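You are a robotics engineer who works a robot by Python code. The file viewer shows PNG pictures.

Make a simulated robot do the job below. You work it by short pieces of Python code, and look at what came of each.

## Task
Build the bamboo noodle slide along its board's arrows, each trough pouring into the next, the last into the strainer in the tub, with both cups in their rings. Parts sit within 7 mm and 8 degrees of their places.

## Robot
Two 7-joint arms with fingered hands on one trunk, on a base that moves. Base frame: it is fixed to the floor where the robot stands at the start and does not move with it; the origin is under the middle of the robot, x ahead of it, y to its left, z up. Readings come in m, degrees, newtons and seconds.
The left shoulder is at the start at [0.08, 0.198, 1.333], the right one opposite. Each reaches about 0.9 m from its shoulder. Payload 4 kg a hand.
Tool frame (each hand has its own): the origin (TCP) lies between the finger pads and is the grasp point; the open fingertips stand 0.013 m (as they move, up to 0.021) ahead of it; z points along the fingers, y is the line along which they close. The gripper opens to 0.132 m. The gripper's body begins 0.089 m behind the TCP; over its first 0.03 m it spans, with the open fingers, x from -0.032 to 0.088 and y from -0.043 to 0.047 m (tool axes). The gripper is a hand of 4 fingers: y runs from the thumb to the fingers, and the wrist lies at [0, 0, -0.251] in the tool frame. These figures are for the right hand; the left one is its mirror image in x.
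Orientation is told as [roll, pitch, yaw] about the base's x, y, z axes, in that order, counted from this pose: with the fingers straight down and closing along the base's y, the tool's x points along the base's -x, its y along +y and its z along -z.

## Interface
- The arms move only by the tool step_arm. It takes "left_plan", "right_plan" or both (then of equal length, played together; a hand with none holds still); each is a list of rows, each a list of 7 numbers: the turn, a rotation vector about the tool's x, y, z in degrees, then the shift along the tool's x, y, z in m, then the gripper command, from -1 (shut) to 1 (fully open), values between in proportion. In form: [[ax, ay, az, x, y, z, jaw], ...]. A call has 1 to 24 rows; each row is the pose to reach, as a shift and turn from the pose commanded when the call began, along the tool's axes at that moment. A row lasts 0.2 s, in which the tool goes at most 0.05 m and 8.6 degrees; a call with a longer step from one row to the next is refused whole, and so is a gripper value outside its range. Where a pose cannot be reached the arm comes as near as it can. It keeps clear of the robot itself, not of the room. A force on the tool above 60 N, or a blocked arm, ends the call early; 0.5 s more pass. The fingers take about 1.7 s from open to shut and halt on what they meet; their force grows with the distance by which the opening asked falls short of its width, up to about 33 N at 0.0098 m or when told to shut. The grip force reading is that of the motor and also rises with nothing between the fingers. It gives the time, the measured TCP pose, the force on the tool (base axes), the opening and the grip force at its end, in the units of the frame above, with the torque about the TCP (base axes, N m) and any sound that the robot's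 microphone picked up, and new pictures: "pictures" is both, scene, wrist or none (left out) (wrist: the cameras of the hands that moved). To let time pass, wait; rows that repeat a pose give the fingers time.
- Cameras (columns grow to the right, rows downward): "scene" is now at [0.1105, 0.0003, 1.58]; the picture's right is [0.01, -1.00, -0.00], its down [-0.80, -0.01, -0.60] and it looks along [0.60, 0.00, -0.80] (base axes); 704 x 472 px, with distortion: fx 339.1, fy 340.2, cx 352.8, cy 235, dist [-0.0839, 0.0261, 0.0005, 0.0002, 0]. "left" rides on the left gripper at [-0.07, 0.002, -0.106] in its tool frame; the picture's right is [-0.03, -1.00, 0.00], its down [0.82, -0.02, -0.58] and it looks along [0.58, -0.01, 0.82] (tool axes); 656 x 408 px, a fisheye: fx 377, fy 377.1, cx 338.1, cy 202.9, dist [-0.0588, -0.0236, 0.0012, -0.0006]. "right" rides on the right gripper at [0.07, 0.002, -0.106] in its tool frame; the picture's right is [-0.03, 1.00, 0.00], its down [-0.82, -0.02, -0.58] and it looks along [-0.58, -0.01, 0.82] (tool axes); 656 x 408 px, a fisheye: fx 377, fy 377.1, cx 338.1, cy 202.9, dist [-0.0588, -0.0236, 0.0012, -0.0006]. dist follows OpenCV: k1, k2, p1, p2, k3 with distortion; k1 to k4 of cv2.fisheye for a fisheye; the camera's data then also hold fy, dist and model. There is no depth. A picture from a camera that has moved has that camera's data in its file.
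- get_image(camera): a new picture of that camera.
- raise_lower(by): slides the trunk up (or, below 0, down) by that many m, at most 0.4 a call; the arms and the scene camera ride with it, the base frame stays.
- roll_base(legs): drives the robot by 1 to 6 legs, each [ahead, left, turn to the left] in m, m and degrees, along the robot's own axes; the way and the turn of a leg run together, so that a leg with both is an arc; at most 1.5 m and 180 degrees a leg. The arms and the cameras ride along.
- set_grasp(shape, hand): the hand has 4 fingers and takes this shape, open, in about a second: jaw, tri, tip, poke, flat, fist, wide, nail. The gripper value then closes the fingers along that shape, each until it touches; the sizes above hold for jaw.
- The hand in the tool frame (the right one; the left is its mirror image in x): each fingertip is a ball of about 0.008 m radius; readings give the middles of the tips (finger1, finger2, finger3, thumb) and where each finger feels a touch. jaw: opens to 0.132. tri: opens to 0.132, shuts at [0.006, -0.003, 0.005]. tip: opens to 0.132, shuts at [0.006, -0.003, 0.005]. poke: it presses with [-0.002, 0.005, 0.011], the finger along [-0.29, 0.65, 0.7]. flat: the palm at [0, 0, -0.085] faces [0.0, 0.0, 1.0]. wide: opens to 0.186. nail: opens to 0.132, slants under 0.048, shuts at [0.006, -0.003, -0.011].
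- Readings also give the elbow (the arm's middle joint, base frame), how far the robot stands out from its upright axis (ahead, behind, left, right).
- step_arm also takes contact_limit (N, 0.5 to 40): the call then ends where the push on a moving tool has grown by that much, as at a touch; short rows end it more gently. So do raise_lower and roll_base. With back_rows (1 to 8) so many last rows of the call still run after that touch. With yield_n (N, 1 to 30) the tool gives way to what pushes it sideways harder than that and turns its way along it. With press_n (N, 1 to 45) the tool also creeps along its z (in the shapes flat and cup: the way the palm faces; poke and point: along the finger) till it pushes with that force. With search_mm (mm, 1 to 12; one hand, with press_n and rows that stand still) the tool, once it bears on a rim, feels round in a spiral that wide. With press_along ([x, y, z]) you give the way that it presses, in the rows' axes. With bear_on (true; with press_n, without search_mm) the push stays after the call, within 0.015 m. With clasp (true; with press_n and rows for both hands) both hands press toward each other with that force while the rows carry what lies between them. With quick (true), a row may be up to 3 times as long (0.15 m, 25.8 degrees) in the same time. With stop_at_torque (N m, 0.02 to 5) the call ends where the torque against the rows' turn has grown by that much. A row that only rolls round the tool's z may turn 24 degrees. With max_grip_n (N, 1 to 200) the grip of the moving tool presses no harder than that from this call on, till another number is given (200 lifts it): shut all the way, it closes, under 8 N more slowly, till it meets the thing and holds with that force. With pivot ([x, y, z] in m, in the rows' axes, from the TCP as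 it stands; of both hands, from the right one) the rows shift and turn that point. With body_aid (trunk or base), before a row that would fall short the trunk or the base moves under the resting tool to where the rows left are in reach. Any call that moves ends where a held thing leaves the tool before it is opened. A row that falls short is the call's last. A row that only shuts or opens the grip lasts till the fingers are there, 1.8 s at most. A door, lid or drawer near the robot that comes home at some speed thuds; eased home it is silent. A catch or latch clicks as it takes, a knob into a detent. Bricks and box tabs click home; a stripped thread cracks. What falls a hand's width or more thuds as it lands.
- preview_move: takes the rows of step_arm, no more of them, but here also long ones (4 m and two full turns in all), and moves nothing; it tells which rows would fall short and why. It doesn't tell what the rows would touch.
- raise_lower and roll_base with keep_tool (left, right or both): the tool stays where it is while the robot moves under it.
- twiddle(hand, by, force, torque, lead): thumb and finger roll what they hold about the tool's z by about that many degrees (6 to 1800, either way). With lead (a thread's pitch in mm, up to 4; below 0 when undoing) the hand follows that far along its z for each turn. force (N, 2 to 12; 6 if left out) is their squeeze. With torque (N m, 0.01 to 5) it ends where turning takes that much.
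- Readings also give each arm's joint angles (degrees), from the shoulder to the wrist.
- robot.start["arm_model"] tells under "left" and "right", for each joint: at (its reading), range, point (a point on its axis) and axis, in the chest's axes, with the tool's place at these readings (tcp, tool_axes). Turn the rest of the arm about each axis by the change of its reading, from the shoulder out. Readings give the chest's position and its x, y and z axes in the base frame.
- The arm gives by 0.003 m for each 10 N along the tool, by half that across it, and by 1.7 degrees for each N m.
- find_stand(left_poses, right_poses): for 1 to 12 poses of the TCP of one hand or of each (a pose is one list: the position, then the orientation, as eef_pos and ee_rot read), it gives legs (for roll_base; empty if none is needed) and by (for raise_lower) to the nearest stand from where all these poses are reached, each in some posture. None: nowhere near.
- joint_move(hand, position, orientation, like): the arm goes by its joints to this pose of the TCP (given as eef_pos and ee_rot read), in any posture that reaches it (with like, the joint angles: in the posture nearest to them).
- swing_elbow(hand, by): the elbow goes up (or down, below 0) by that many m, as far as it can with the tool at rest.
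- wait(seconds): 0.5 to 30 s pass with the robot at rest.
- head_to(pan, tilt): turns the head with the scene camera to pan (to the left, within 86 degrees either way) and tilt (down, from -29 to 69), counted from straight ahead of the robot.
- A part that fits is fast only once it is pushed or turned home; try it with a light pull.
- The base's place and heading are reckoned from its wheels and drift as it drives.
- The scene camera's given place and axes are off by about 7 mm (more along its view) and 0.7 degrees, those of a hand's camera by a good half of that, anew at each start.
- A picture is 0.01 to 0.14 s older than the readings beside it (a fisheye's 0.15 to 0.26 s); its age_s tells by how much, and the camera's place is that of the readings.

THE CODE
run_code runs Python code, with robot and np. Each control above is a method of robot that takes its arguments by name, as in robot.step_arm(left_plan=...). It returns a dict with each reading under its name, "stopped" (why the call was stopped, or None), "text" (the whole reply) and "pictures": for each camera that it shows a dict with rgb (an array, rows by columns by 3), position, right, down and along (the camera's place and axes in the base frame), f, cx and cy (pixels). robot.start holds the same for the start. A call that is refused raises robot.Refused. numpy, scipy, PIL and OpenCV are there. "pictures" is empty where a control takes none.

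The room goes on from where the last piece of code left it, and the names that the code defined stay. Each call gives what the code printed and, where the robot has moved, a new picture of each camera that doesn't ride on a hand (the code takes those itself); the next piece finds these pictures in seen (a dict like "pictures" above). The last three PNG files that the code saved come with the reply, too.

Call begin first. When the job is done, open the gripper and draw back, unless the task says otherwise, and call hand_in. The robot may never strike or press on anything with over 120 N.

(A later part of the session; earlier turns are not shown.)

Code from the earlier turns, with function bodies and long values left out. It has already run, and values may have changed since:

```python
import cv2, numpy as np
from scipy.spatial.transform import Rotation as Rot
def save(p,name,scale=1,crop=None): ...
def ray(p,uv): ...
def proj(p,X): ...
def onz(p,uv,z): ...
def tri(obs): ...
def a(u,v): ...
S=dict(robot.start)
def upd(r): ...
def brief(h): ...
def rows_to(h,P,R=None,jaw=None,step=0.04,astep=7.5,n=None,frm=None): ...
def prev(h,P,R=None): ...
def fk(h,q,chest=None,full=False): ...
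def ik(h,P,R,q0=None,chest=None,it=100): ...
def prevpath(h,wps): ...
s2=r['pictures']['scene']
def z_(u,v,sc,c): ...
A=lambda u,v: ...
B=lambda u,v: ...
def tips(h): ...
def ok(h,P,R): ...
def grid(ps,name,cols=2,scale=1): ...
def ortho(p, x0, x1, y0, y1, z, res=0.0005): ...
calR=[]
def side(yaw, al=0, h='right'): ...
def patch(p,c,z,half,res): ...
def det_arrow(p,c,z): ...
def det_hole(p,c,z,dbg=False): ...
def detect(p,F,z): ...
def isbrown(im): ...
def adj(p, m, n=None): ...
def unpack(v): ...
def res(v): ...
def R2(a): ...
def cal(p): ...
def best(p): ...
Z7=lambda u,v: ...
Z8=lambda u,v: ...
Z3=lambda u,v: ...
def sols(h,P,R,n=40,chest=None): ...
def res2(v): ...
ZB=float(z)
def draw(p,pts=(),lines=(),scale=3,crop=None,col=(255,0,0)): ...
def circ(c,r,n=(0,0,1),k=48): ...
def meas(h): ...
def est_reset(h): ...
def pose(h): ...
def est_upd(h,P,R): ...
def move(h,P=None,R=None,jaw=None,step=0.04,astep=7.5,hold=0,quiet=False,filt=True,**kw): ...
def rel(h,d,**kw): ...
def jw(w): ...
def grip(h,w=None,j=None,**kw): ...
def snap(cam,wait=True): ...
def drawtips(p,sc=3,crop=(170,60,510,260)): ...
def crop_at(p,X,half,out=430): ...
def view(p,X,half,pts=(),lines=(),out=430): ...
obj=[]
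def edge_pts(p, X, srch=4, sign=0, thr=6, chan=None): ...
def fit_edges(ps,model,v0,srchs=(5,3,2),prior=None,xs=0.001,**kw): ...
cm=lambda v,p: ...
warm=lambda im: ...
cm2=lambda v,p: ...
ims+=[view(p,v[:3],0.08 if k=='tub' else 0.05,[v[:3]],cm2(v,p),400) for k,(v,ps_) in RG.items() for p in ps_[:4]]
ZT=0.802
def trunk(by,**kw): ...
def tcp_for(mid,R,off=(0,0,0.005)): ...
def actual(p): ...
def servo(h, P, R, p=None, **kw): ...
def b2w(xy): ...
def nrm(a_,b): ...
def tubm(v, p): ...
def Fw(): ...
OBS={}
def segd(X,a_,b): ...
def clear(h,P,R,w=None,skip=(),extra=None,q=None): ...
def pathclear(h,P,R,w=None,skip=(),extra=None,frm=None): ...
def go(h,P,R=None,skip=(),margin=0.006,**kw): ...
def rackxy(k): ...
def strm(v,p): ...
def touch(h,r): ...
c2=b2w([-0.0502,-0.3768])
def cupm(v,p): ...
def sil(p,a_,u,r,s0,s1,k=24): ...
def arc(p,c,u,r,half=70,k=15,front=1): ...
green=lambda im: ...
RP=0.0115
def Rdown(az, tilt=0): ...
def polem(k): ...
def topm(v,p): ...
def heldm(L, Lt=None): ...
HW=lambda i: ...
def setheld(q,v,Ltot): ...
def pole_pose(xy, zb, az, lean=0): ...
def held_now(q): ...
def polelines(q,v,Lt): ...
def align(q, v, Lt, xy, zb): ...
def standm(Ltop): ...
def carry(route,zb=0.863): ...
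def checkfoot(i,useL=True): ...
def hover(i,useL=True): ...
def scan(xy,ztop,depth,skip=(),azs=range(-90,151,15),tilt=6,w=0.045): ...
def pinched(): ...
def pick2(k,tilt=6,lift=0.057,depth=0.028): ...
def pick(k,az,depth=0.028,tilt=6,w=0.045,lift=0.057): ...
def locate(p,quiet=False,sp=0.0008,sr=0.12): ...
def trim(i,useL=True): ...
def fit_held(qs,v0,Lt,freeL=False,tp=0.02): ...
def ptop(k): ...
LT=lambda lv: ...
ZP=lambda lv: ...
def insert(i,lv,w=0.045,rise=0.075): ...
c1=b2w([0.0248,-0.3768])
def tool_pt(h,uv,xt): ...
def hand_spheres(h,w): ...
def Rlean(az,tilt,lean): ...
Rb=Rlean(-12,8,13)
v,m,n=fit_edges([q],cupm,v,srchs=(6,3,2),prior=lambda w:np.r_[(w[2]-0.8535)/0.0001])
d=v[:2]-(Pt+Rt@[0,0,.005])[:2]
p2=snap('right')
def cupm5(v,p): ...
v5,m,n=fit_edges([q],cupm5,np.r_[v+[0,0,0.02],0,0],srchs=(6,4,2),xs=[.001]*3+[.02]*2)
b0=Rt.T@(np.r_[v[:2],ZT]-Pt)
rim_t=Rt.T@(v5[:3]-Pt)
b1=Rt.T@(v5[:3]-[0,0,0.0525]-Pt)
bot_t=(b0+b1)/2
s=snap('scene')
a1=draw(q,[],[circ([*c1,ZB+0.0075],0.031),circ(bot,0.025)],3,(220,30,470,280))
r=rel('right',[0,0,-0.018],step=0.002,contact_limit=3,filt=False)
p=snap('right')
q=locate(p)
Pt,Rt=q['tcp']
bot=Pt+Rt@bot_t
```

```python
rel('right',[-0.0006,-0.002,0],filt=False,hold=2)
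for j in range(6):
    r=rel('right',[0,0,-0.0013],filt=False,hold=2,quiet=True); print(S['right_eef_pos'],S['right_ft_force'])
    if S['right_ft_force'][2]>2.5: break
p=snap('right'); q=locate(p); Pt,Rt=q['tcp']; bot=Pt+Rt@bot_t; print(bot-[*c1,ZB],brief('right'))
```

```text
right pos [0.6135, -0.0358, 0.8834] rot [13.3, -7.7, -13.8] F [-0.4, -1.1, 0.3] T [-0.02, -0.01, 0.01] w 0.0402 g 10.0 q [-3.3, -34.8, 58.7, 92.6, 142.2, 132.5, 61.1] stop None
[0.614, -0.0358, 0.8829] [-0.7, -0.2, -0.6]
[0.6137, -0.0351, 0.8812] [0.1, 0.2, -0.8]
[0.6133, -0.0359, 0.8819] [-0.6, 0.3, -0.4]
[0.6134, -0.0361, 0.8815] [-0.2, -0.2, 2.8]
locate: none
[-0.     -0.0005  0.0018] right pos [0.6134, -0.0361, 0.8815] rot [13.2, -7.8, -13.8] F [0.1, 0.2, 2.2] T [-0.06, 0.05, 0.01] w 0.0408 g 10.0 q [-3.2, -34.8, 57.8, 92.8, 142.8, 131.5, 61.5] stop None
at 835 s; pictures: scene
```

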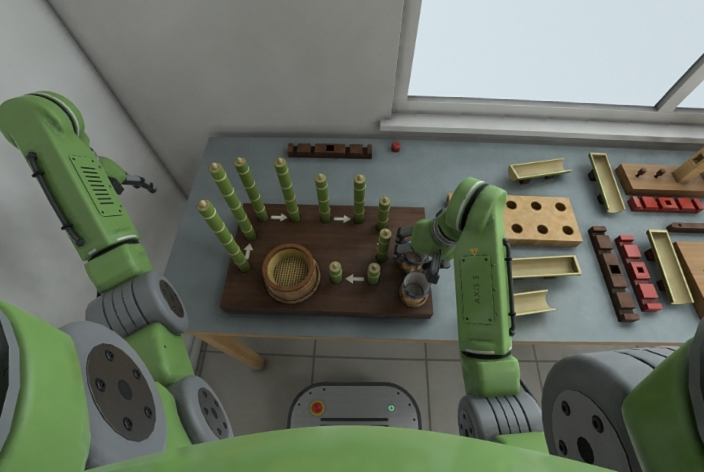

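```python
grip('right',0.059); p=snap('right')
r=go('right',pose('right')[0]+[0,0,0.045],step=0.005,margin=0.003,contact_limit=3,filt=False)
go('right',pose('right')[0]+[0,-0.03,0.04],step=0.02,margin=0.003)
for j in range(16): OBS.pop('cupA%d'%j)
OBS['cupA']=([*c2,ZB],[*c2,ZB+0.03],0.036); OBS['cupB']=([*c1,ZB],[*c1,ZB+0.03],0.036)
go('right',[0.62,-0.09,1.0],Rdown(0,5),jaw=1)
trunk(0.13)
go('left',[0.66,0.57,1.05],[0,-8,75],quiet=True)
go('right',[0.66,-0.10,1.0],Rdown(90,5))
p=snap('right'); q=locate(p)
ims=[]
for c in(c1,c2):
    v,m,n=fit_edges([q],cupm,[*c,ZB+0.053],srchs=(5,3,2)); print(v,(v[:2]-c)*1000,m,n); ims+=cupm(v,q)
save(draw(q,[],ims,2),'a.png')
```

```text
clear (0.0088, 'P7', 11) right pos [0.6139, -0.0338, 0.9226] rot [13.3, -7.7, -13.8] F [0.5, -0.4, 0.7] T [-0.03, -0.01, 0.04] w 0.0588 g 0.0 q [-3.5, -36.7, 66.5, 91.6, 136.0, 141.6, 55.8] stop None
clear (0.0088, 'P7', 11) right pos [0.6132, -0.0647, 0.9658] rot [13.4, -7.7, -13.8] F [0.2, 0.6, 0.2] T [0.01, 0.02, 0.0] w 0.0588 g 0.1 q [2.8, -40.8, 78.8, 86.7, 130.0, 151.3, 43.3] stop None
NOT OK right [ 0.62 -0.09  1.  ] right hand would fall short: row 6 (row 6: joint 3, 6 at its end (1 is at the shoulder); short by 0.006 m and 2.0 degrees; the last pose is in reach with the trunk moved by 0.05 m; with body_aid the robot looks for a place from which the rows are in reach)
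Traceback (most recent call last):
  File "code87", line 7, in <module>
    go('right',[0.62,-0.09,1.0],Rdown(0,5),jaw=1)
    ~~^^^^^^^^^^^^^^^^^^^^^^^^^^^^^^^^^^^^^^^^^^^
  File "code34", line 43, in go
    if not ok(h,P,R): raise RuntimeError('unreachable')
                      ^^^^^^^^^^^^^^^^^^^^^^^^^^^^^^^^^
RuntimeError: unreachable
at 840 s; pictures: scene
```

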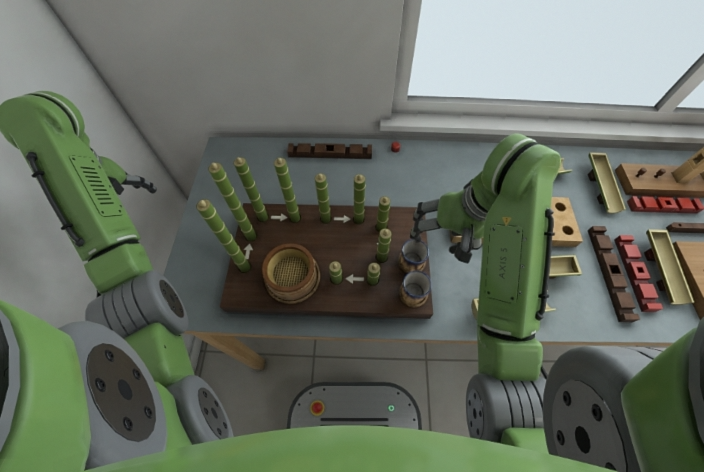

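```python
trunk(0.13)
go('left',[0.66,0.57,1.05],[0,-8,75],quiet=True)
go('right',[0.65,-0.10,1.02],Rdown(30,5),jaw=1)
go('right',[0.64,-0.08,0.99],Rdown(90,0))
p=snap('right'); q=locate(p)
ims=[]
for c in(c1,c2):
    v,m,n=fit_edges([q],cupm,[*c,ZB+0.053],srchs=(5,3,2)); print(v,(v[:2]-c)*1000,m,n); ims+=cupm(v,q)
save(draw(q,[],ims,2),'a.png')
trv=[]
for P,R in [([0.63,-0.20,0.98],Rdown(60,0)),([0.62,-0.27,0.97],Rdown(-90,0)),([0.60,-0.36,0.96],Rdown(-120,0))]:
    try:
        go('right',P,R); trv.append(snap('right'))
    except RuntimeError as e: print(e)
grid(trv,'b.png')
```

```text
chest [0.1971, 0.0999, 1.4274] None
clear (0.0663, 'P7', 9) right pos [0.651, -0.101, 1.0214] rot [0.1, -5.0, 30.1] F [-0.2, -0.2, 0.0] T [-0.02, -0.03, -0.03] w 0.1313 g 0.0 q [1.9, -31.6, 78.0, 64.9, 131.6, 136.4, 7.4] stop None
clear (0.0651, 'P7', 9) right pos [0.6396, -0.082, 0.9903] rot [0.3, 0.3, 89.8] F [-0.1, 0.4, 0.4] T [0.01, -0.03, 0.01] w 0.1313 g 0.1 q [-3.3, -32.9, 82.9, 53.4, 132.5, 130.4, -44.2] stop None
locate [10, 13] rot [-0.06 -0.03  0.56] mm [0.4 0.4 0. ] rms 1.54
[ 0.6156 -0.0347  0.8918] [-0.3471 -0.4598] 0.28198988691918014 124
[ 0.5408 -0.0315  0.8911] [-0.1549  0.0717] 0.24470709661509807 119
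clear (0.0774, 'P6', 0) right pos [0.6297, -0.2001, 0.9799] rot [0.0, -0.1, 59.7] F [-0.1, 0.2, 0.3] T [0.04, -0.03, 0.02] w 0.1313 g 0.0 q [15.6, -30.8, 78.6, 54.7, 134.0, 128.5, -31.6] stop None
clear (0.1061, 'cupB', 9) right pos [0.6202, -0.2697, 0.9694] rot [0.0, -0.1, -90.0] F [0.2, 0.8, 0.1] T [-0.04, 0.02, -0.01] w 0.1313 g 0.1 q [26.0, -15.3, 51.3, 73.1, 126.1, 139.9, 99.8] stop None
clear (0.1969, 'cupA', 18) right pos [0.6009, -0.3597, 0.9588] rot [0.1, 0.3, -120.1] F [-0.3, 0.1, 0.4] T [0.01, 0.01, 0.0] w 0.1313 g 0.0 q [38.6, -5.3, 42.2, 70.7, 128.6, 137.1, 119.5] stop None
at 857 s; pictures: scene, a.png, b.png
```

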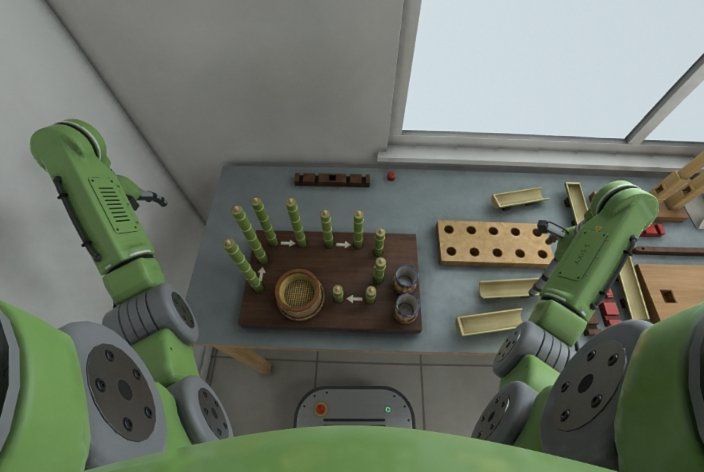

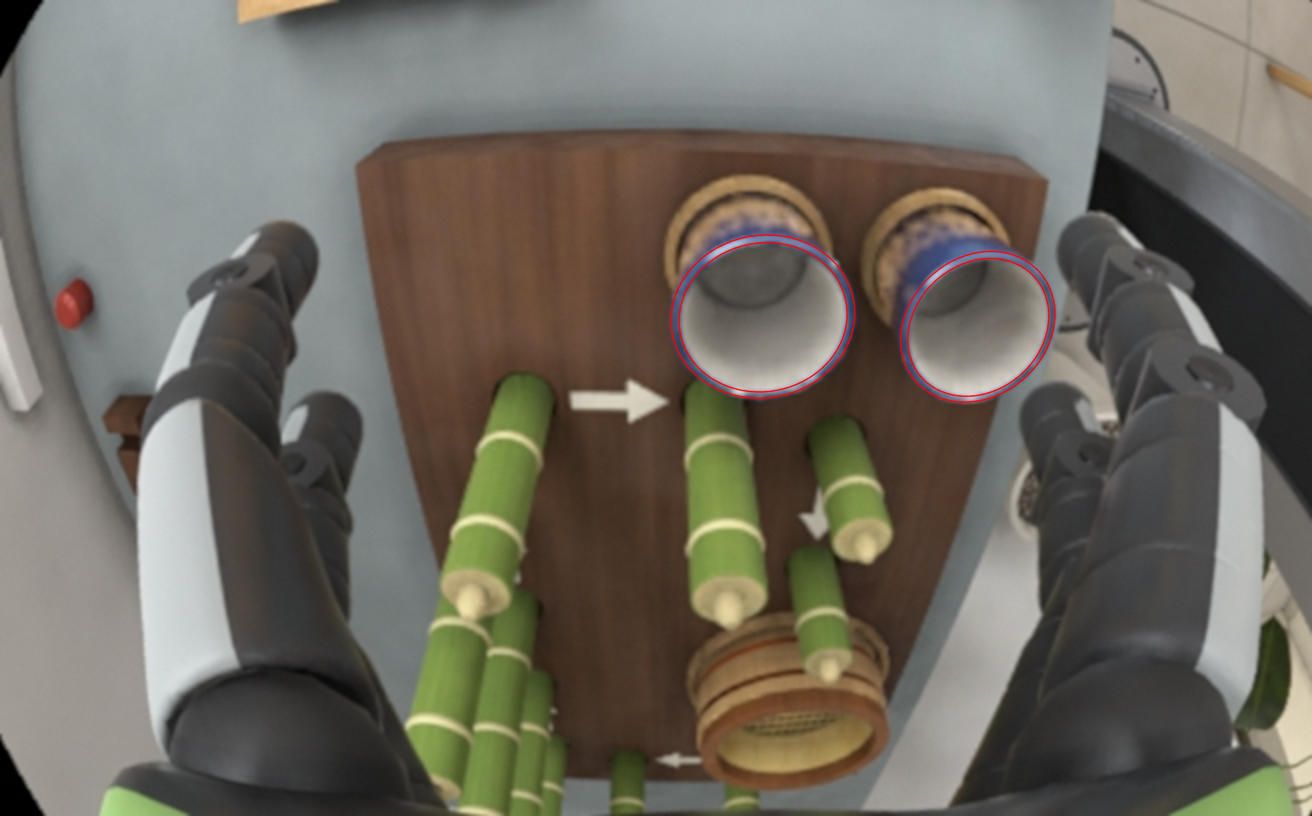

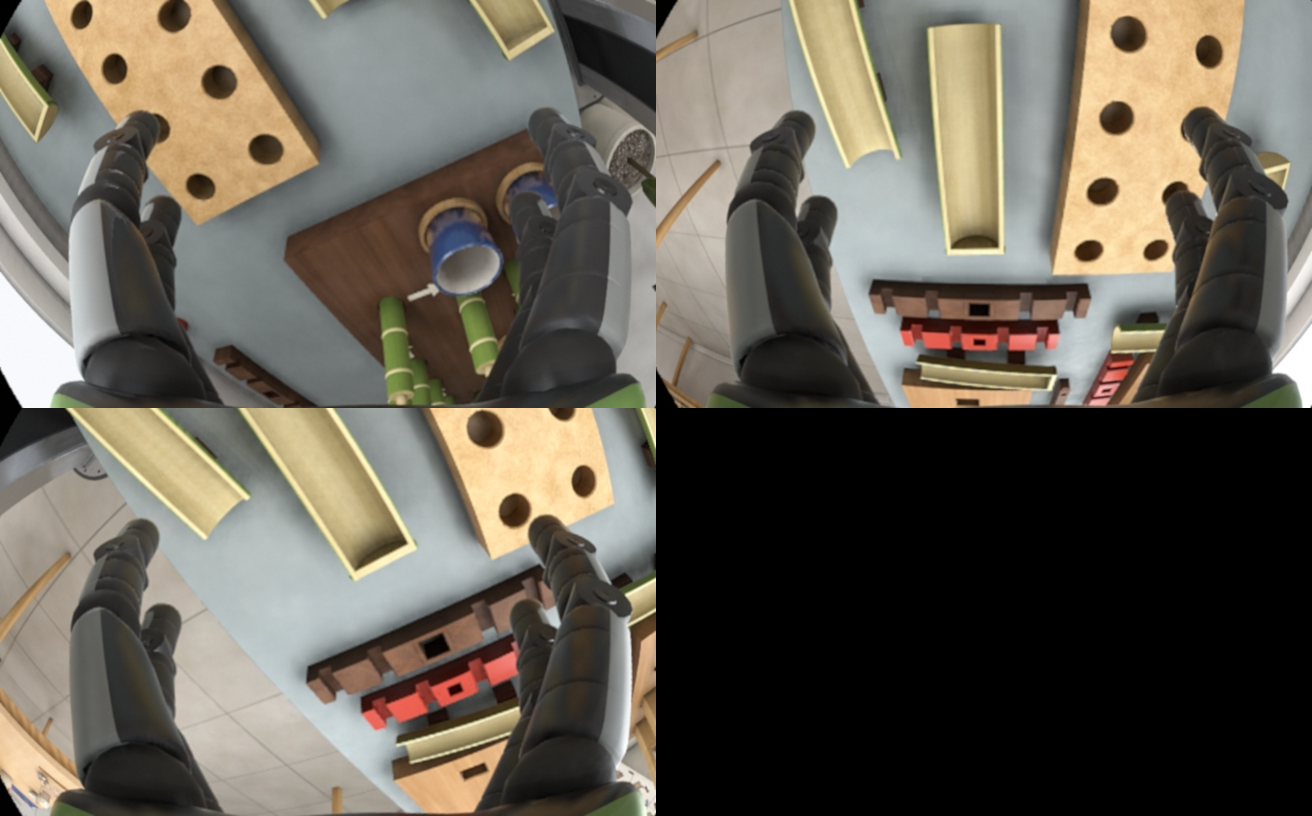

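```python
for P,R in [([0.70,-0.36,0.96],Rdown(-160,0)),([0.72,-0.34,0.96],Rdown(-60,10)),([0.80,-0.34,0.90],Rdown(0,30)),([0.84,-0.36,0.99],Rdown(-5,5)),([0.82,-0.46,0.92],Rdown(-70,25)),([0.64,-0.56,0.92],Rdown(-90,25))]:
    try:
        go('right',P,R); trv.append(snap('right'))
    except RuntimeError as e: print(e)
grid(trv[3:],'b.png')
```

```text
clear (0.2257, 'cupB', 18) right pos [0.6995, -0.3588, 0.962] rot [0.0, 0.1, -159.8] F [0.1, 0.2, 0.5] T [-0.01, -0.02, 0.0] w 0.1313 g 0.1 q [31.2, 17.9, 24.9, 61.4, 132.4, 131.1, 170.4] stop None
clear (0.2285, 'cupB', 18) right pos [0.7202, -0.3394, 0.9614] rot [-0.3, -10.1, -59.9] F [-0.3, 0.0, -0.2] T [-0.02, -0.05, -0.01] w 0.1313 g 0.1 q [25.2, 6.5, 38.2, 58.7, 135.1, 116.9, 84.2] stop None
NOT OK right [ 0.8  -0.34  0.9 ] right hand would fall short: row 6 (row 6: joint 5 at its end (1 is at the shoulder); short by 0.019 m and 12.0 degrees; another posture of the arm reaches the last pose; with body_aid the robot looks for a place from which the rows are in reach)
unreachable
clear (0.2445, 'cupB', 40) right pos [0.8418, -0.3592, 0.99] rot [0.0, -5.1, -5.2] F [-0.4, -0.4, 0.2] T [-0.04, 0.0, -0.02] w 0.1313 g 0.1 q [25.1, 50.3, 14.3, 23.8, 150.6, 100.7, 38.6] stop None
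clear (0.3048, 'cupB', 27) right pos [0.8202, -0.4605, 0.9188] rot [0.1, -24.9, -70.0] F [0.2, -0.2, 0.2] T [0.04, -0.04, -0.02] w 0.1313 g 0.0 q [26.9, 48.6, 0.6, 30.4, 141.0, 72.8, 118.8] stop None
clear (0.2901, 'cupA', 58) right pos [0.6382, -0.559, 0.9182] rot [0.3, -24.9, -89.9] F [-0.1, -0.1, 0.3] T [-0.03, -0.03, -0.03] w 0.1313 g 0.0 q [44.1, 23.4, 15.4, 53.7, 136.0, 89.2, 111.0] stop None
at 871 s; pictures: scene, b.png
```

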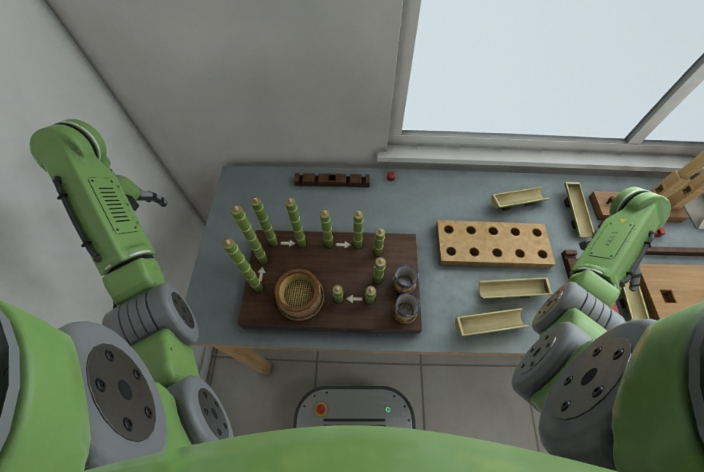

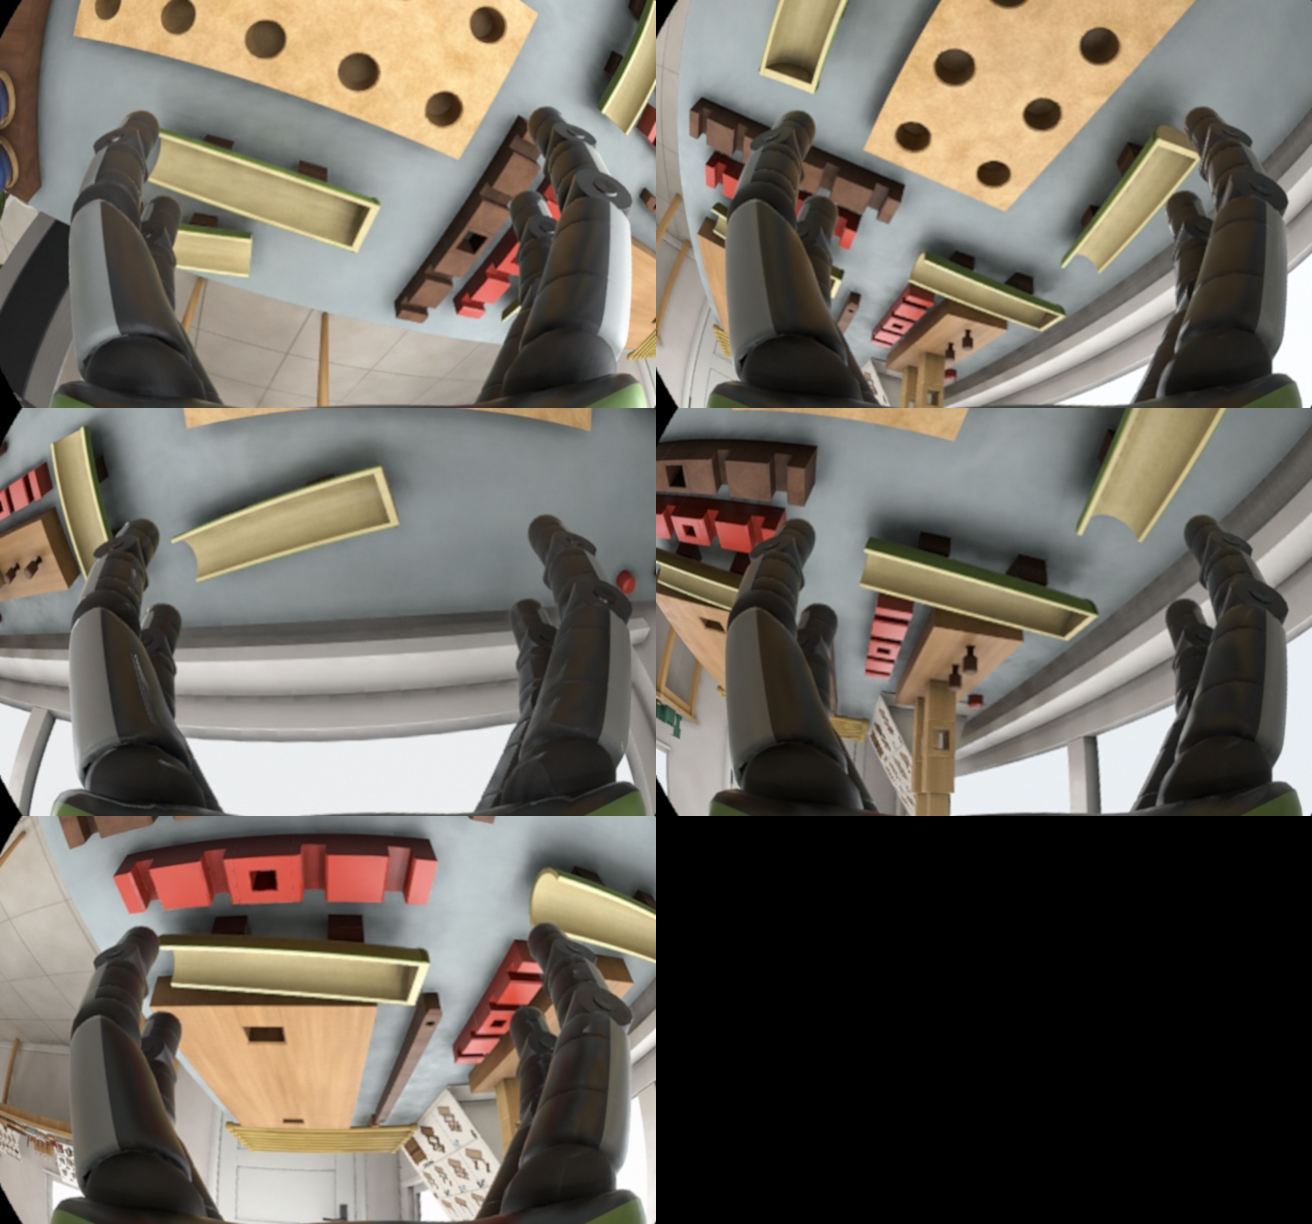

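```python
save(trv[7],'a.png',5,(140,80,450,210)); save(trv[3],'b.png',5,(140,110,400,270)); save(trv[1],'c.png',4,(230,10,390,270))
```

```text
at 871 s; pictures: a.png, b.png, c.png
```

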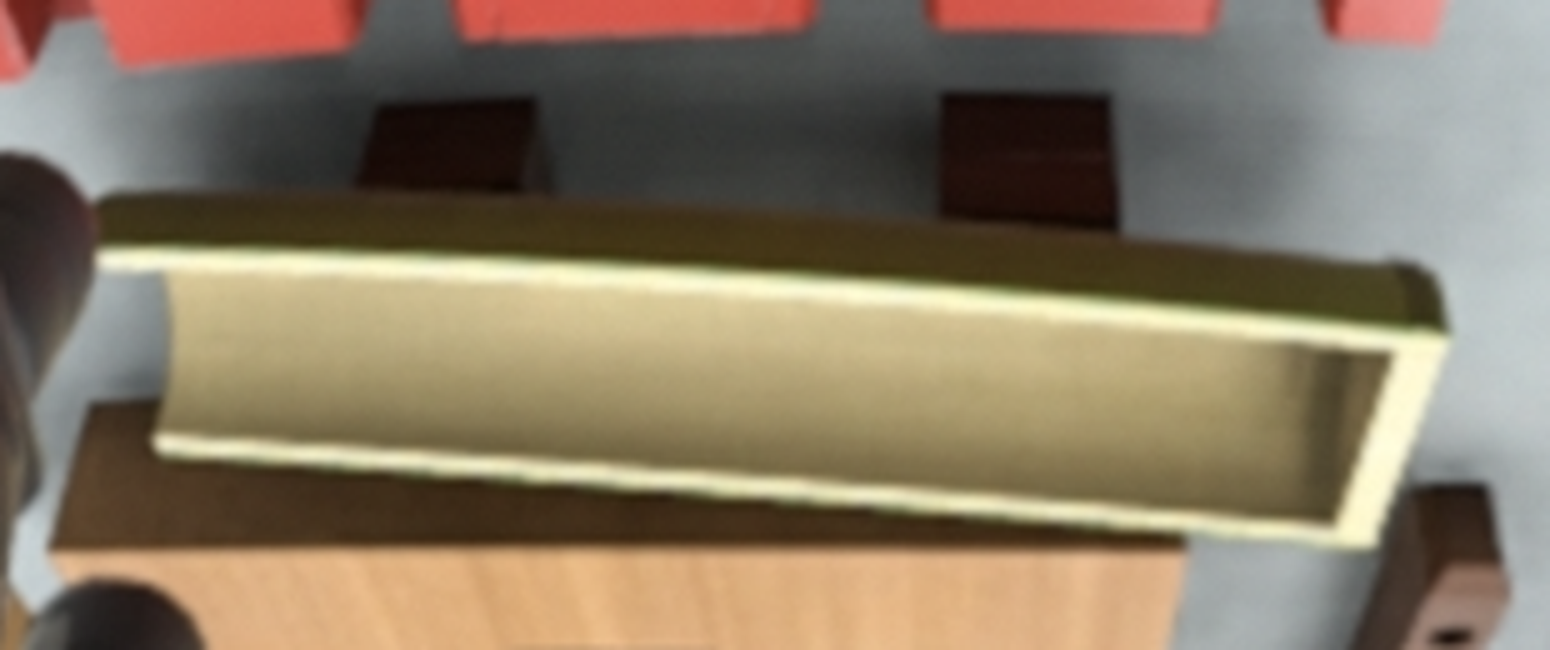

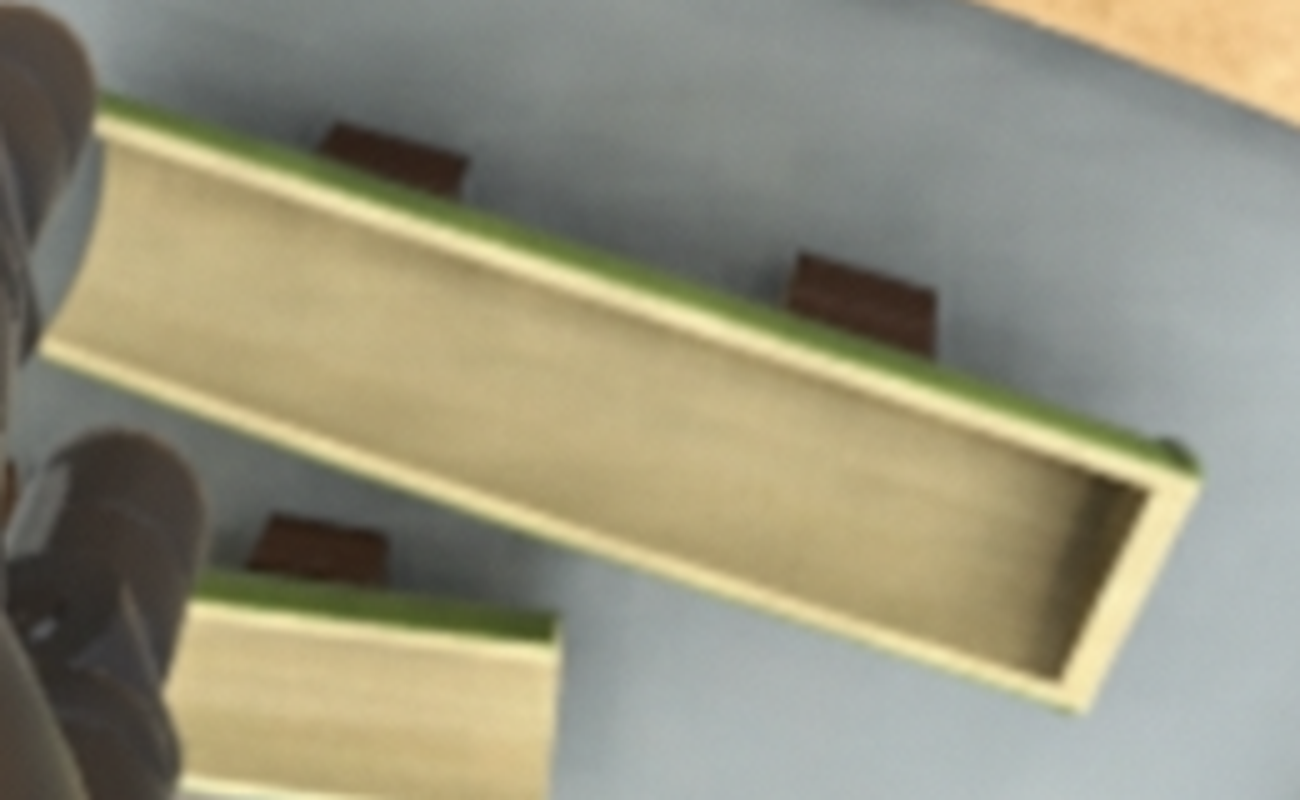

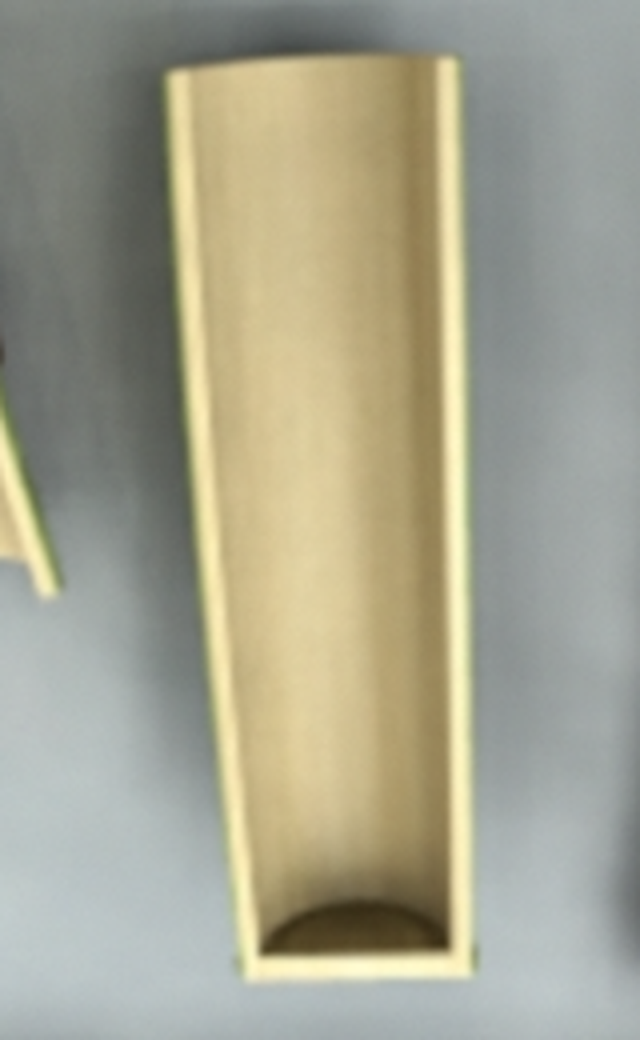

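```python
TV=[cal(p) for p in trv]
A3=lambda u,v:z_(u,v,5,(140,110)); A1=lambda u,v:z_(u,v,4,(230,10)); A7=lambda u,v:z_(u,v,5,(140,80))
hf=tri([(TV[3],A3(1202,478)),(TV[1],A1(475,977))]); hn=tri([(TV[3],A3(1085,715)),(TV[1],A1(243,981))]); sn=tri([(TV[3],A3(38,352)),(TV[1],A1(165,71))])
print(hf,hn,sn); print(onz(TV[1],[A1(461,56)],sn[0][2]))
ft=onz(TV[3],[A3(337,121),A3(470,157),A3(801,251),A3(937,291)],ZT); print(ft)
ft5=onz(TV[7],[A7(379,104),A7(538,97),A7(941,94),A7(1111,94)],ZT); print(ft5,np.linalg.norm(np.diff(ft5,axis=0),axis=1))
```

```text
(array([ 0.6254, -0.4154,  0.8515]), [[0.5, 1.2], [0.6, -1.0]]) (array([ 0.5776, -0.4156,  0.8519]), [[0.5, 1.1], [0.6, -1.0]]) (array([ 0.5771, -0.2365,  0.8345]), [[0.9, 1.5], [1.4, -1.7]])
[[ 0.6239 -0.2373  0.8345]]
[[ 0.6159 -0.2742  0.802 ]
 [ 0.6159 -0.2976  0.802 ]
 [ 0.6158 -0.354   0.802 ]
 [ 0.6158 -0.3772  0.802 ]]
[[ 0.5512 -0.633   0.802 ]
 [ 0.5747 -0.6342  0.802 ]
 [ 0.6307 -0.637   0.802 ]
 [ 0.6539 -0.6374  0.802 ]] [0.0235 0.0561 0.0233]
at 871 s; pictures: none, as the robot has not moved
```

```python
TM=dict(sh=-0.09,ss=0.089,Wo=0.0238,Wi=0.0200,Z0=0.0415,k=-0.095,th=0.006,a=0.012,b=0.0146)
def Tof(v):
    R=Rot.from_euler('ZYX',[v[3],v[4],v[5]]).as_matrix(); return np.array(v[:3]),R
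def ln(a_,b,k): return np.array(a_)+np.linspace(0,1,k)[:,None]*(np.array(b)-np.array(a_))
def tr_local(M,cam,feet=True,full=False):
    z=lambda s:M['Z0']+M['k']*s; P=lambda s,w:(s,w,z(s)); L=[]; e=0 if full else 0.003
    for sg in(-1,1):
        L.append(ln(P(M['sh']+0.008,sg*M['Wo']),P(M['ss']-e,sg*M['Wo']),30)); L.append(ln(P(M['sh']+M['th']+e,sg*M['Wi']),P(M['ss']-e,sg*M['Wi']),30))
    L.append(ln(P(M['sh'],-M['Wo']+e),P(M['sh'],M['Wo']-e),14)); L.append(ln(P(M['sh']+M['th'],-M['Wi']+e),P(M['sh']+M['th'],M['Wi']-e),14))
    an=np.radians(np.linspace(-60,60,16)); L.append(np.c_[M['ss']+M['k']*M['Wi']*np.cos(an),M['Wi']*np.sin(an),z(M['ss'])-M['Wi']*np.cos(an)])
    if feet:
        sg=np.sign(cam[1])
        for c in(-0.04,0.04):
            vis=abs(cam[1])>0.7*(cam[2]-0.02) or full
            if vis:
                L.append(ln((c-M['a']+e/2,sg*M['b'],0),(c+M['a']-e/2,sg*M['b'],0),8))
                for d in(-1,1): L.append(ln((c+d*M['a'],sg*M['b'],0.001),(c+d*M['a'],sg*M['b'],0.008),4))
    return L
def tr_lines(v,p,M=None,feet=True,full=False,cam=None):
    t,R=Tof(v); cam=R.T@(p['position']-t) if cam is None else cam
    return [X@R.T+t for X in tr_local(M or TM,cam,feet,full)]
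cream=lambda im:(im[...,0]*1.5+im[...,1]*0.5-im[...,2]*0.7)
keys=list(TM)
T2=np.array([0.6012,-0.3258,ZT,np.pi/2,0,0]); ps_=[TV[1],TV[2],TV[3],TV[4],best(calR[0]),best(calR[1])]
cams={p['id']:Tof(T2)[1].T@(p['position']-T2[:3]) for p in ps_}
def m(v,p): return tr_lines([v[0],v[1],ZT,v[2],0,0],p,dict(zip(keys,v[3:])),cam=cams[p['id']])
v,m1,n1=fit_edges(ps_,m,np.r_[T2[:2],T2[3],list(TM.values())],srchs=(2.5,2,1.5),xs=[.001,.001,.01]+[.001]*5+[.01]+[.001]*3,chan=cream); print(v[:3],dict(zip(keys,v[3:].round(4))),m1,n1)
grid([view(p,[0.6,-0.326,0.83],0.105,[],m(v,p),520) for p in ps_],'a.png',3)
```

```text
[0.5983 0.0367 1.5767] {'sh': np.float64(-0.4525), 'ss': np.float64(-0.2743), 'Wo': np.float64(0.0238), 'Wi': np.float64(0.02), 'Z0': np.float64(0.0035), 'k': np.float64(-0.0976), 'th': np.float64(0.0062), 'a': np.float64(0.012), 'b': np.float64(0.0146)} 0.25252003301512055 716
at 871 s; pictures: a.png
```

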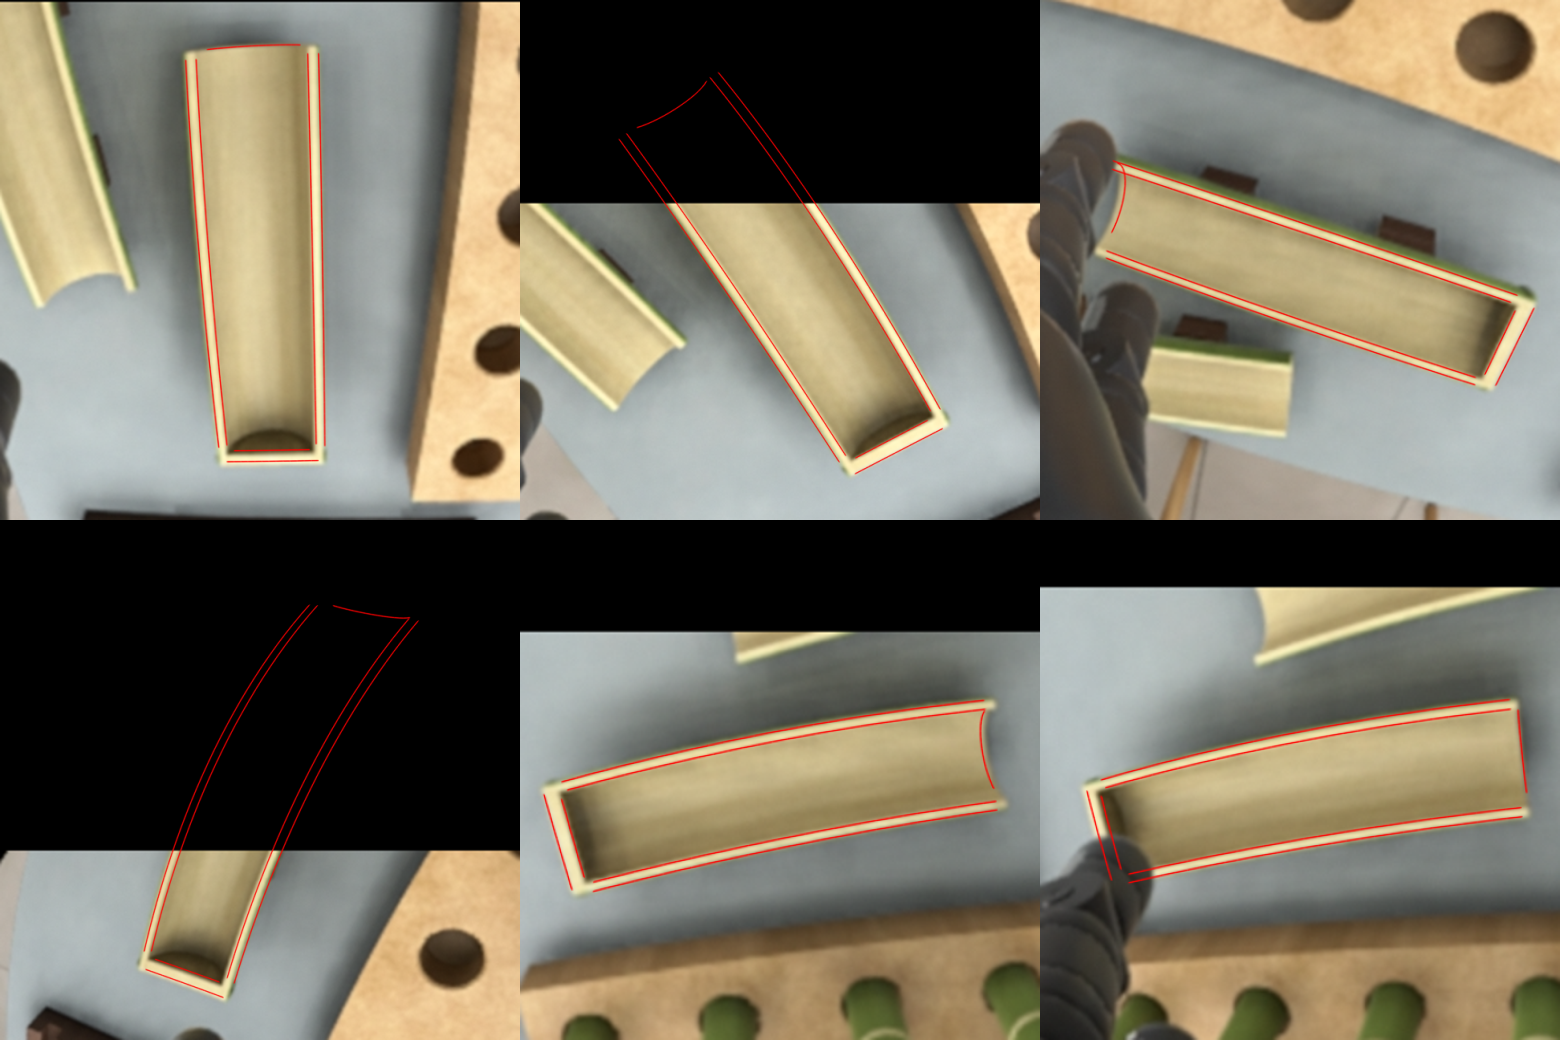

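```python
def tr_local(M,cam,feet=True,full=False):
    z=lambda s:M['Z0']+M['k']*s; P=lambda s,w:(s,w,z(s)); L=[]; e=0 if full else 0.003
    for sg in(-1,1):
        L.append(ln(P(M['sh']+0.008,sg*M['Wo']),P(M['ss']-e,sg*M['Wo']),30)); L.append(ln(P(M['sh']+M['th']+e,sg*M['Wi']),P(M['ss']-e,sg*M['Wi']),30))
    L.append(ln(P(M['sh'],-M['Wo']+e),P(M['sh'],M['Wo']-e),14)); L.append(ln(P(M['sh']+M['th'],-M['Wi']+e),P(M['sh']+M['th'],M['Wi']-e),14))
    an=np.radians(np.linspace(-50,50,16)); L.append(np.c_[M['ss']+M['k']*M['Wi']*np.cos(an),M['Wi']*np.sin(an),z(M['ss'])-M['Wi']*np.cos(an)])
    if feet and (abs(cam[1])>0.55*cam[2] or full):
        sg=np.sign(cam[1])
        for c in(-0.04,0.04):
            L.append(ln((c-M['a']+e/2,sg*M['b'],0),(c+M['a']-e/2,sg*M['b'],0),8))
            for d in(-1,1):
                if full or d*(cam[0]-c)<M['a']+0.01: L.append(ln((c+d*M['a'],sg*M['b'],0.001),(c+d*M['a'],sg*M['b'],0.007),6))
    return L
def init_tr(q,head,spout):
    a_=onz(q,[head],ZT+0.050)[0]; b_=onz(q,[spout],ZT+0.033)[0]; d=b_-a_; print('len',np.hypot(*d[:2]))
    return np.r_[(a_[:2]+b_[:2])/2,ZT,np.arctan2(d[1],d[0]),0,0]
TP={2:T2}
TP[3]=init_tr(TV[5],(391,495-408),(185,561-408)); TP[4]=init_tr(TV[6],(1094-656,627-408),(863-656,567-408)); TP[5]=init_tr(TV[7],A7(1410,440),A7(125,355))
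s_=locate(snap('scene',False),True)
TP[1]=np.array([0.515,-0.24,ZT,-np.pi/2+0.1,0,0]); a_=onz(best(calR[1]),[(208,22)],ZT+0.033); print(a_)
h1=tri([(TV[0],(531,45))]) if False else onz(TV[0],[(531,45)],ZT+0.05)[0]; s1_=onz(TV[1],[(873-656,163)],ZT+0.033)[0]; print(h1,s1_)
d=s1_-h1; TP[1]=np.r_[(h1[:2]+s1_[:2])/2,ZT,np.arctan2(d[1],d[0]),0,0]
VW={1:[TV[1],TV[0],TV[2]],2:[TV[1],TV[3],best(calR[0])],3:[TV[5],TV[4]],4:[TV[6],TV[4]],5:[TV[7]]}
def fit_tr(ps,v0,flat=True,srchs=(4,2.5,1.5),feet=True,sig=None):
    cams={p['id']:Tof(v0)[1].T@(p['position']-v0[:3]) for p in ps}
    if sig is None: sig=np.array([.02,.02,.0003,.2,.001,.001]) if flat else np.array([.01,.01,.01,.1,.05,.05])
    return fit_edges(ps,lambda v,p:tr_lines(v,p,cam=cams[p['id']],feet=feet),v0,srchs=srchs,xs=[.001]*3+[.01]*3,chan=cream,prior=lambda v:(v-v0)/sig)
for k in TP:
    TP[k],m1,n1=fit_tr(VW[k],TP[k]); print(k,TP[k][:3],np.degrees(TP[k][3:]),m1,n1)
allp=[(k,p) for k in VW for p in VW[k]]; pl=[]
for j,(k,p) in enumerate(allp): pp=dict(p); pp['j']=j; pp['cam0']=Tof(TP[k])[1].T@(p['position']-TP[k][:3]); pp['k']=k; pl.append(pp)
def m(v,p): return tr_lines(TP[p['k']]+v[9+6*p['j']:15+6*p['j']],p,dict(zip(keys,v[:9])),cam=p['cam0'])
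v0=np.r_[list(TM.values()),np.zeros(6*len(pl))]
v,m1,n1=fit_edges(pl,m,v0,srchs=(2,1.5),xs=np.r_[[.001]*5+[.01]+[.001]*3,([.001]*3+[.01]*3)*len(pl)],chan=cream,prior=lambda v:np.r_[(v[:9]-v0[:9])/0.01,v[9:]/np.tile([.002,.002,.0007,.005,.003,.003],len(pl))])
print(dict(zip(keys,v[:9].round(4).tolist())),m1,n1); TMfit=dict(zip(keys,v[:9]))
grid([view(p,TP[p['k']][:3]+[0,0,0.03],0.105,[],m(v,p),400) for p in pl],'a.png',4)
```

```text
len 0.17849110566648888
len 0.18330531552010998
len 0.17578207063397477
[[ 0.5368 -0.3305  0.835 ]]
[ 0.5018 -0.1614  0.852 ] [ 0.5248 -0.3375  0.835 ]
2 [ 0.6002 -0.3257  0.7992] [90.2738 -0.0035  0.0169] 0.2151912145535947 477
3 [ 0.8919 -0.4158  0.8015] [-76.1688  -0.0067  -0.002 ] 0.2839583822438167 347
4 [ 0.8566 -0.5881  0.8019] [178.6288   0.0029  -0.0033] 0.4360948051532153 249
5 [ 0.6011 -0.6517  0.8   ] [176.4131  -1.1805   0.397 ] 0.3380502547046264 191
1 [ 0.5118 -0.249   0.799 ] [-81.9554  -0.0011  -0.0009] 0.3808389610825269 203
{'sh': -0.0899, 'ss': 0.09, 'Wo': 0.0237, 'Wi': 0.0199, 'Z0': 0.0422, 'k': -0.0892, 'th': 0.0061, 'a': 0.0119, 'b': 0.0135} 0.1509445092692708 1646
at 871 s; pictures: a.png
```

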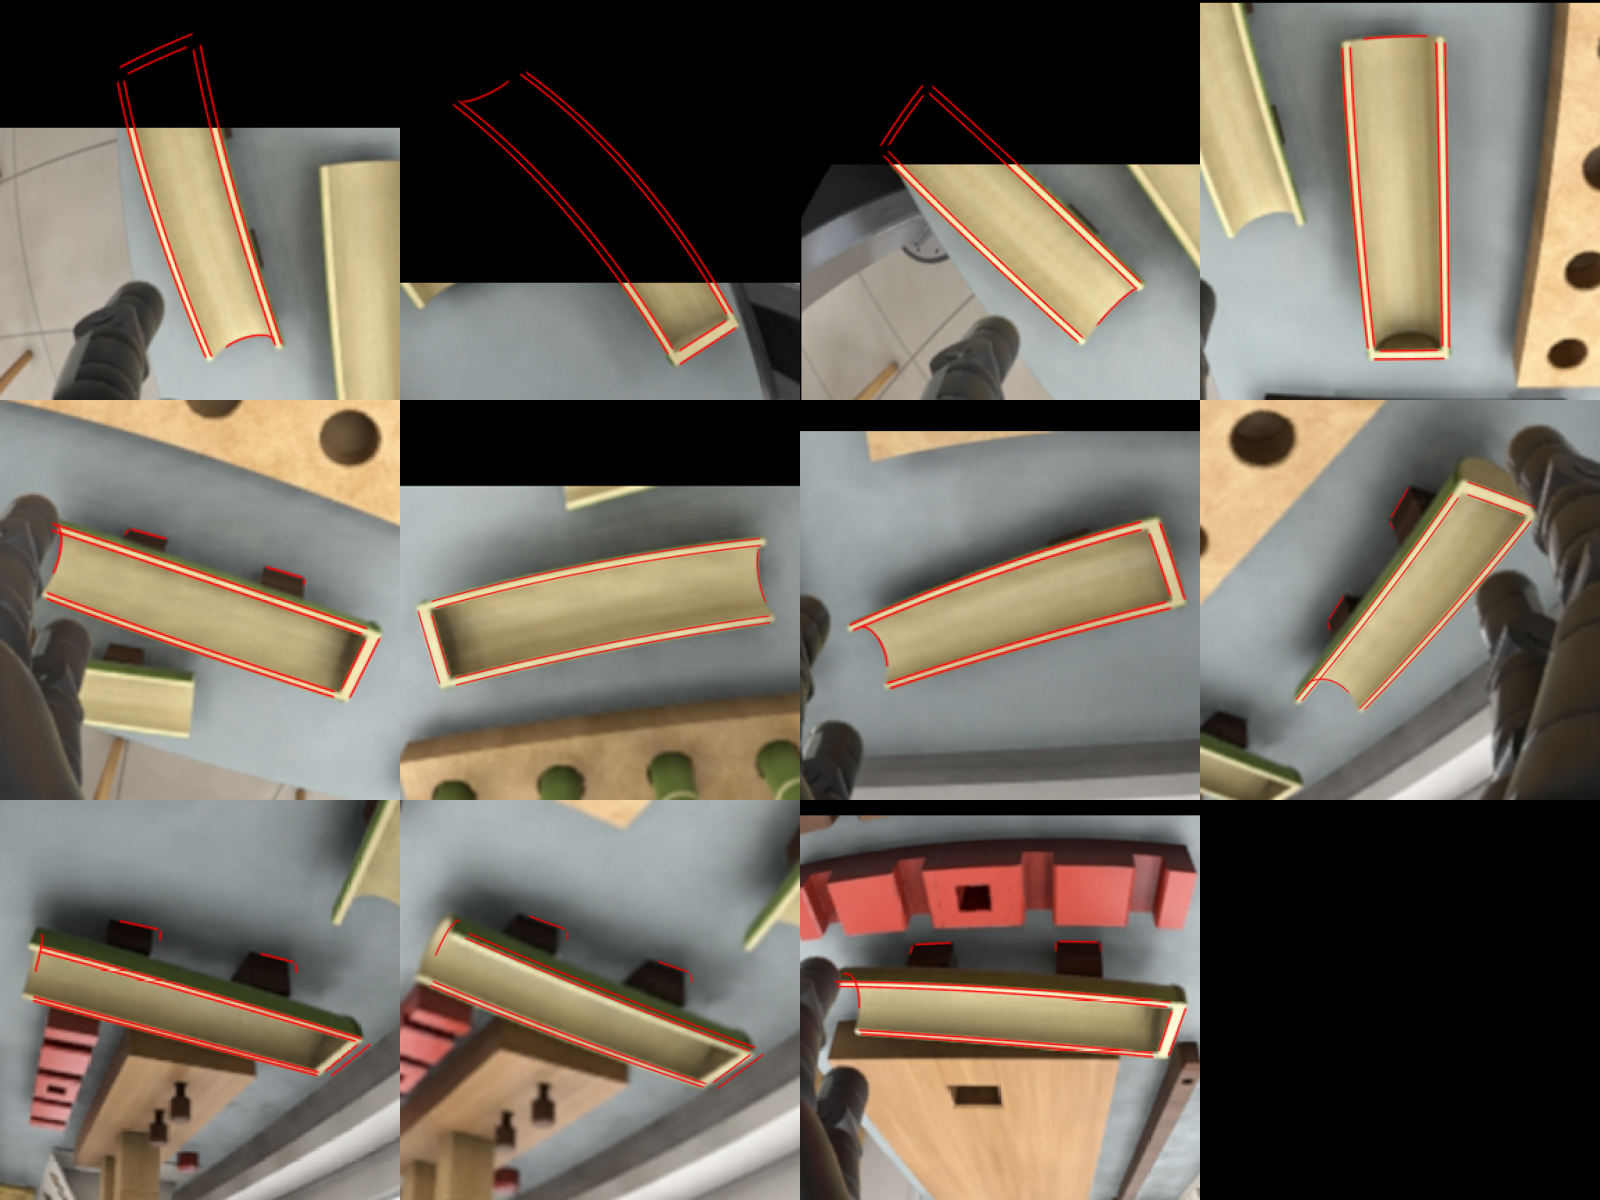

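```python
TM.update(sh=-0.09,ss=0.09,Wo=0.0237,Wi=0.0199,Z0=0.041,k=-0.0875,th=0.0061,a=0.012,b=0.0137)
s0=cal(s2); print('posts',onz(s2,[B(1200,298),B(1276,278)],0.83), 'sill',tri([(TV[5],(330,680-408)),(TV[6],(1250-656,600-408))])[0])
print('sill corner',tri([(cal(obj[3]),(1157-656,447-408)),(cal(obj[2]),(346,772-408))]))
OBS['post1']=([0.85,-0.83,0.8],[0.85,-0.83,1.22],0.04); OBS['post2']=([0.85,-0.92,0.8],[0.85,-0.92,1.22],0.04)
go('right',[0.68,-0.40,1.05],Rdown(-50,5),quiet=True)
go('right',[0.68,-0.10,1.06],Rdown(10,5),quiet=True)
sv=[]
for P,R in [([0.60,0.03,1.02],Rdown(88,0)),([0.62,0.05,1.04],Rdown(-2,0)),([0.72,0.05,1.08],Rdown(88,0)),([0.73,0.18,1.13],Rdown(88,0)),([0.65,0.25,1.17],Rdown(88,0)),([0.60,0.30,1.17],Rdown(10,0)),([0.66,0.16,1.13],Rdown(0,0))]:
    try:
        go('right',P,R,quiet=True); sv.append(snap('right'))
    except RuntimeError as e: print(e)
SV=[locate(p) for p in sv]
LVI=[5,5,4,4,3,3,2,2,1,1]
grid([draw(q,[],[circ([*HW(i),ZP(LVI[i])],RP) for i in range(10) if (np.r_[HW(i),ZP(LVI[i])]-q['position'])@q['along']>0.05],1) for q in SV],'a.png')
```

```text
Traceback (most recent call last):
  File "code94", line 3, in <module>
    s0=cal(s2); print('posts',onz(s2,[B(1200,298),B(1276,278)],0.83), 'sill',tri([(TV[5],(330,680-408)),(TV[6],(1250-656,600-408))])[0])
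  File "code17", line 7, in cal
    def cal(p): return adj(p,MOUNT[p['cam']])
                                   ~^^^^^^^
KeyError: 'cam'
at 871 s; pictures: none, as the robot has not moved
```

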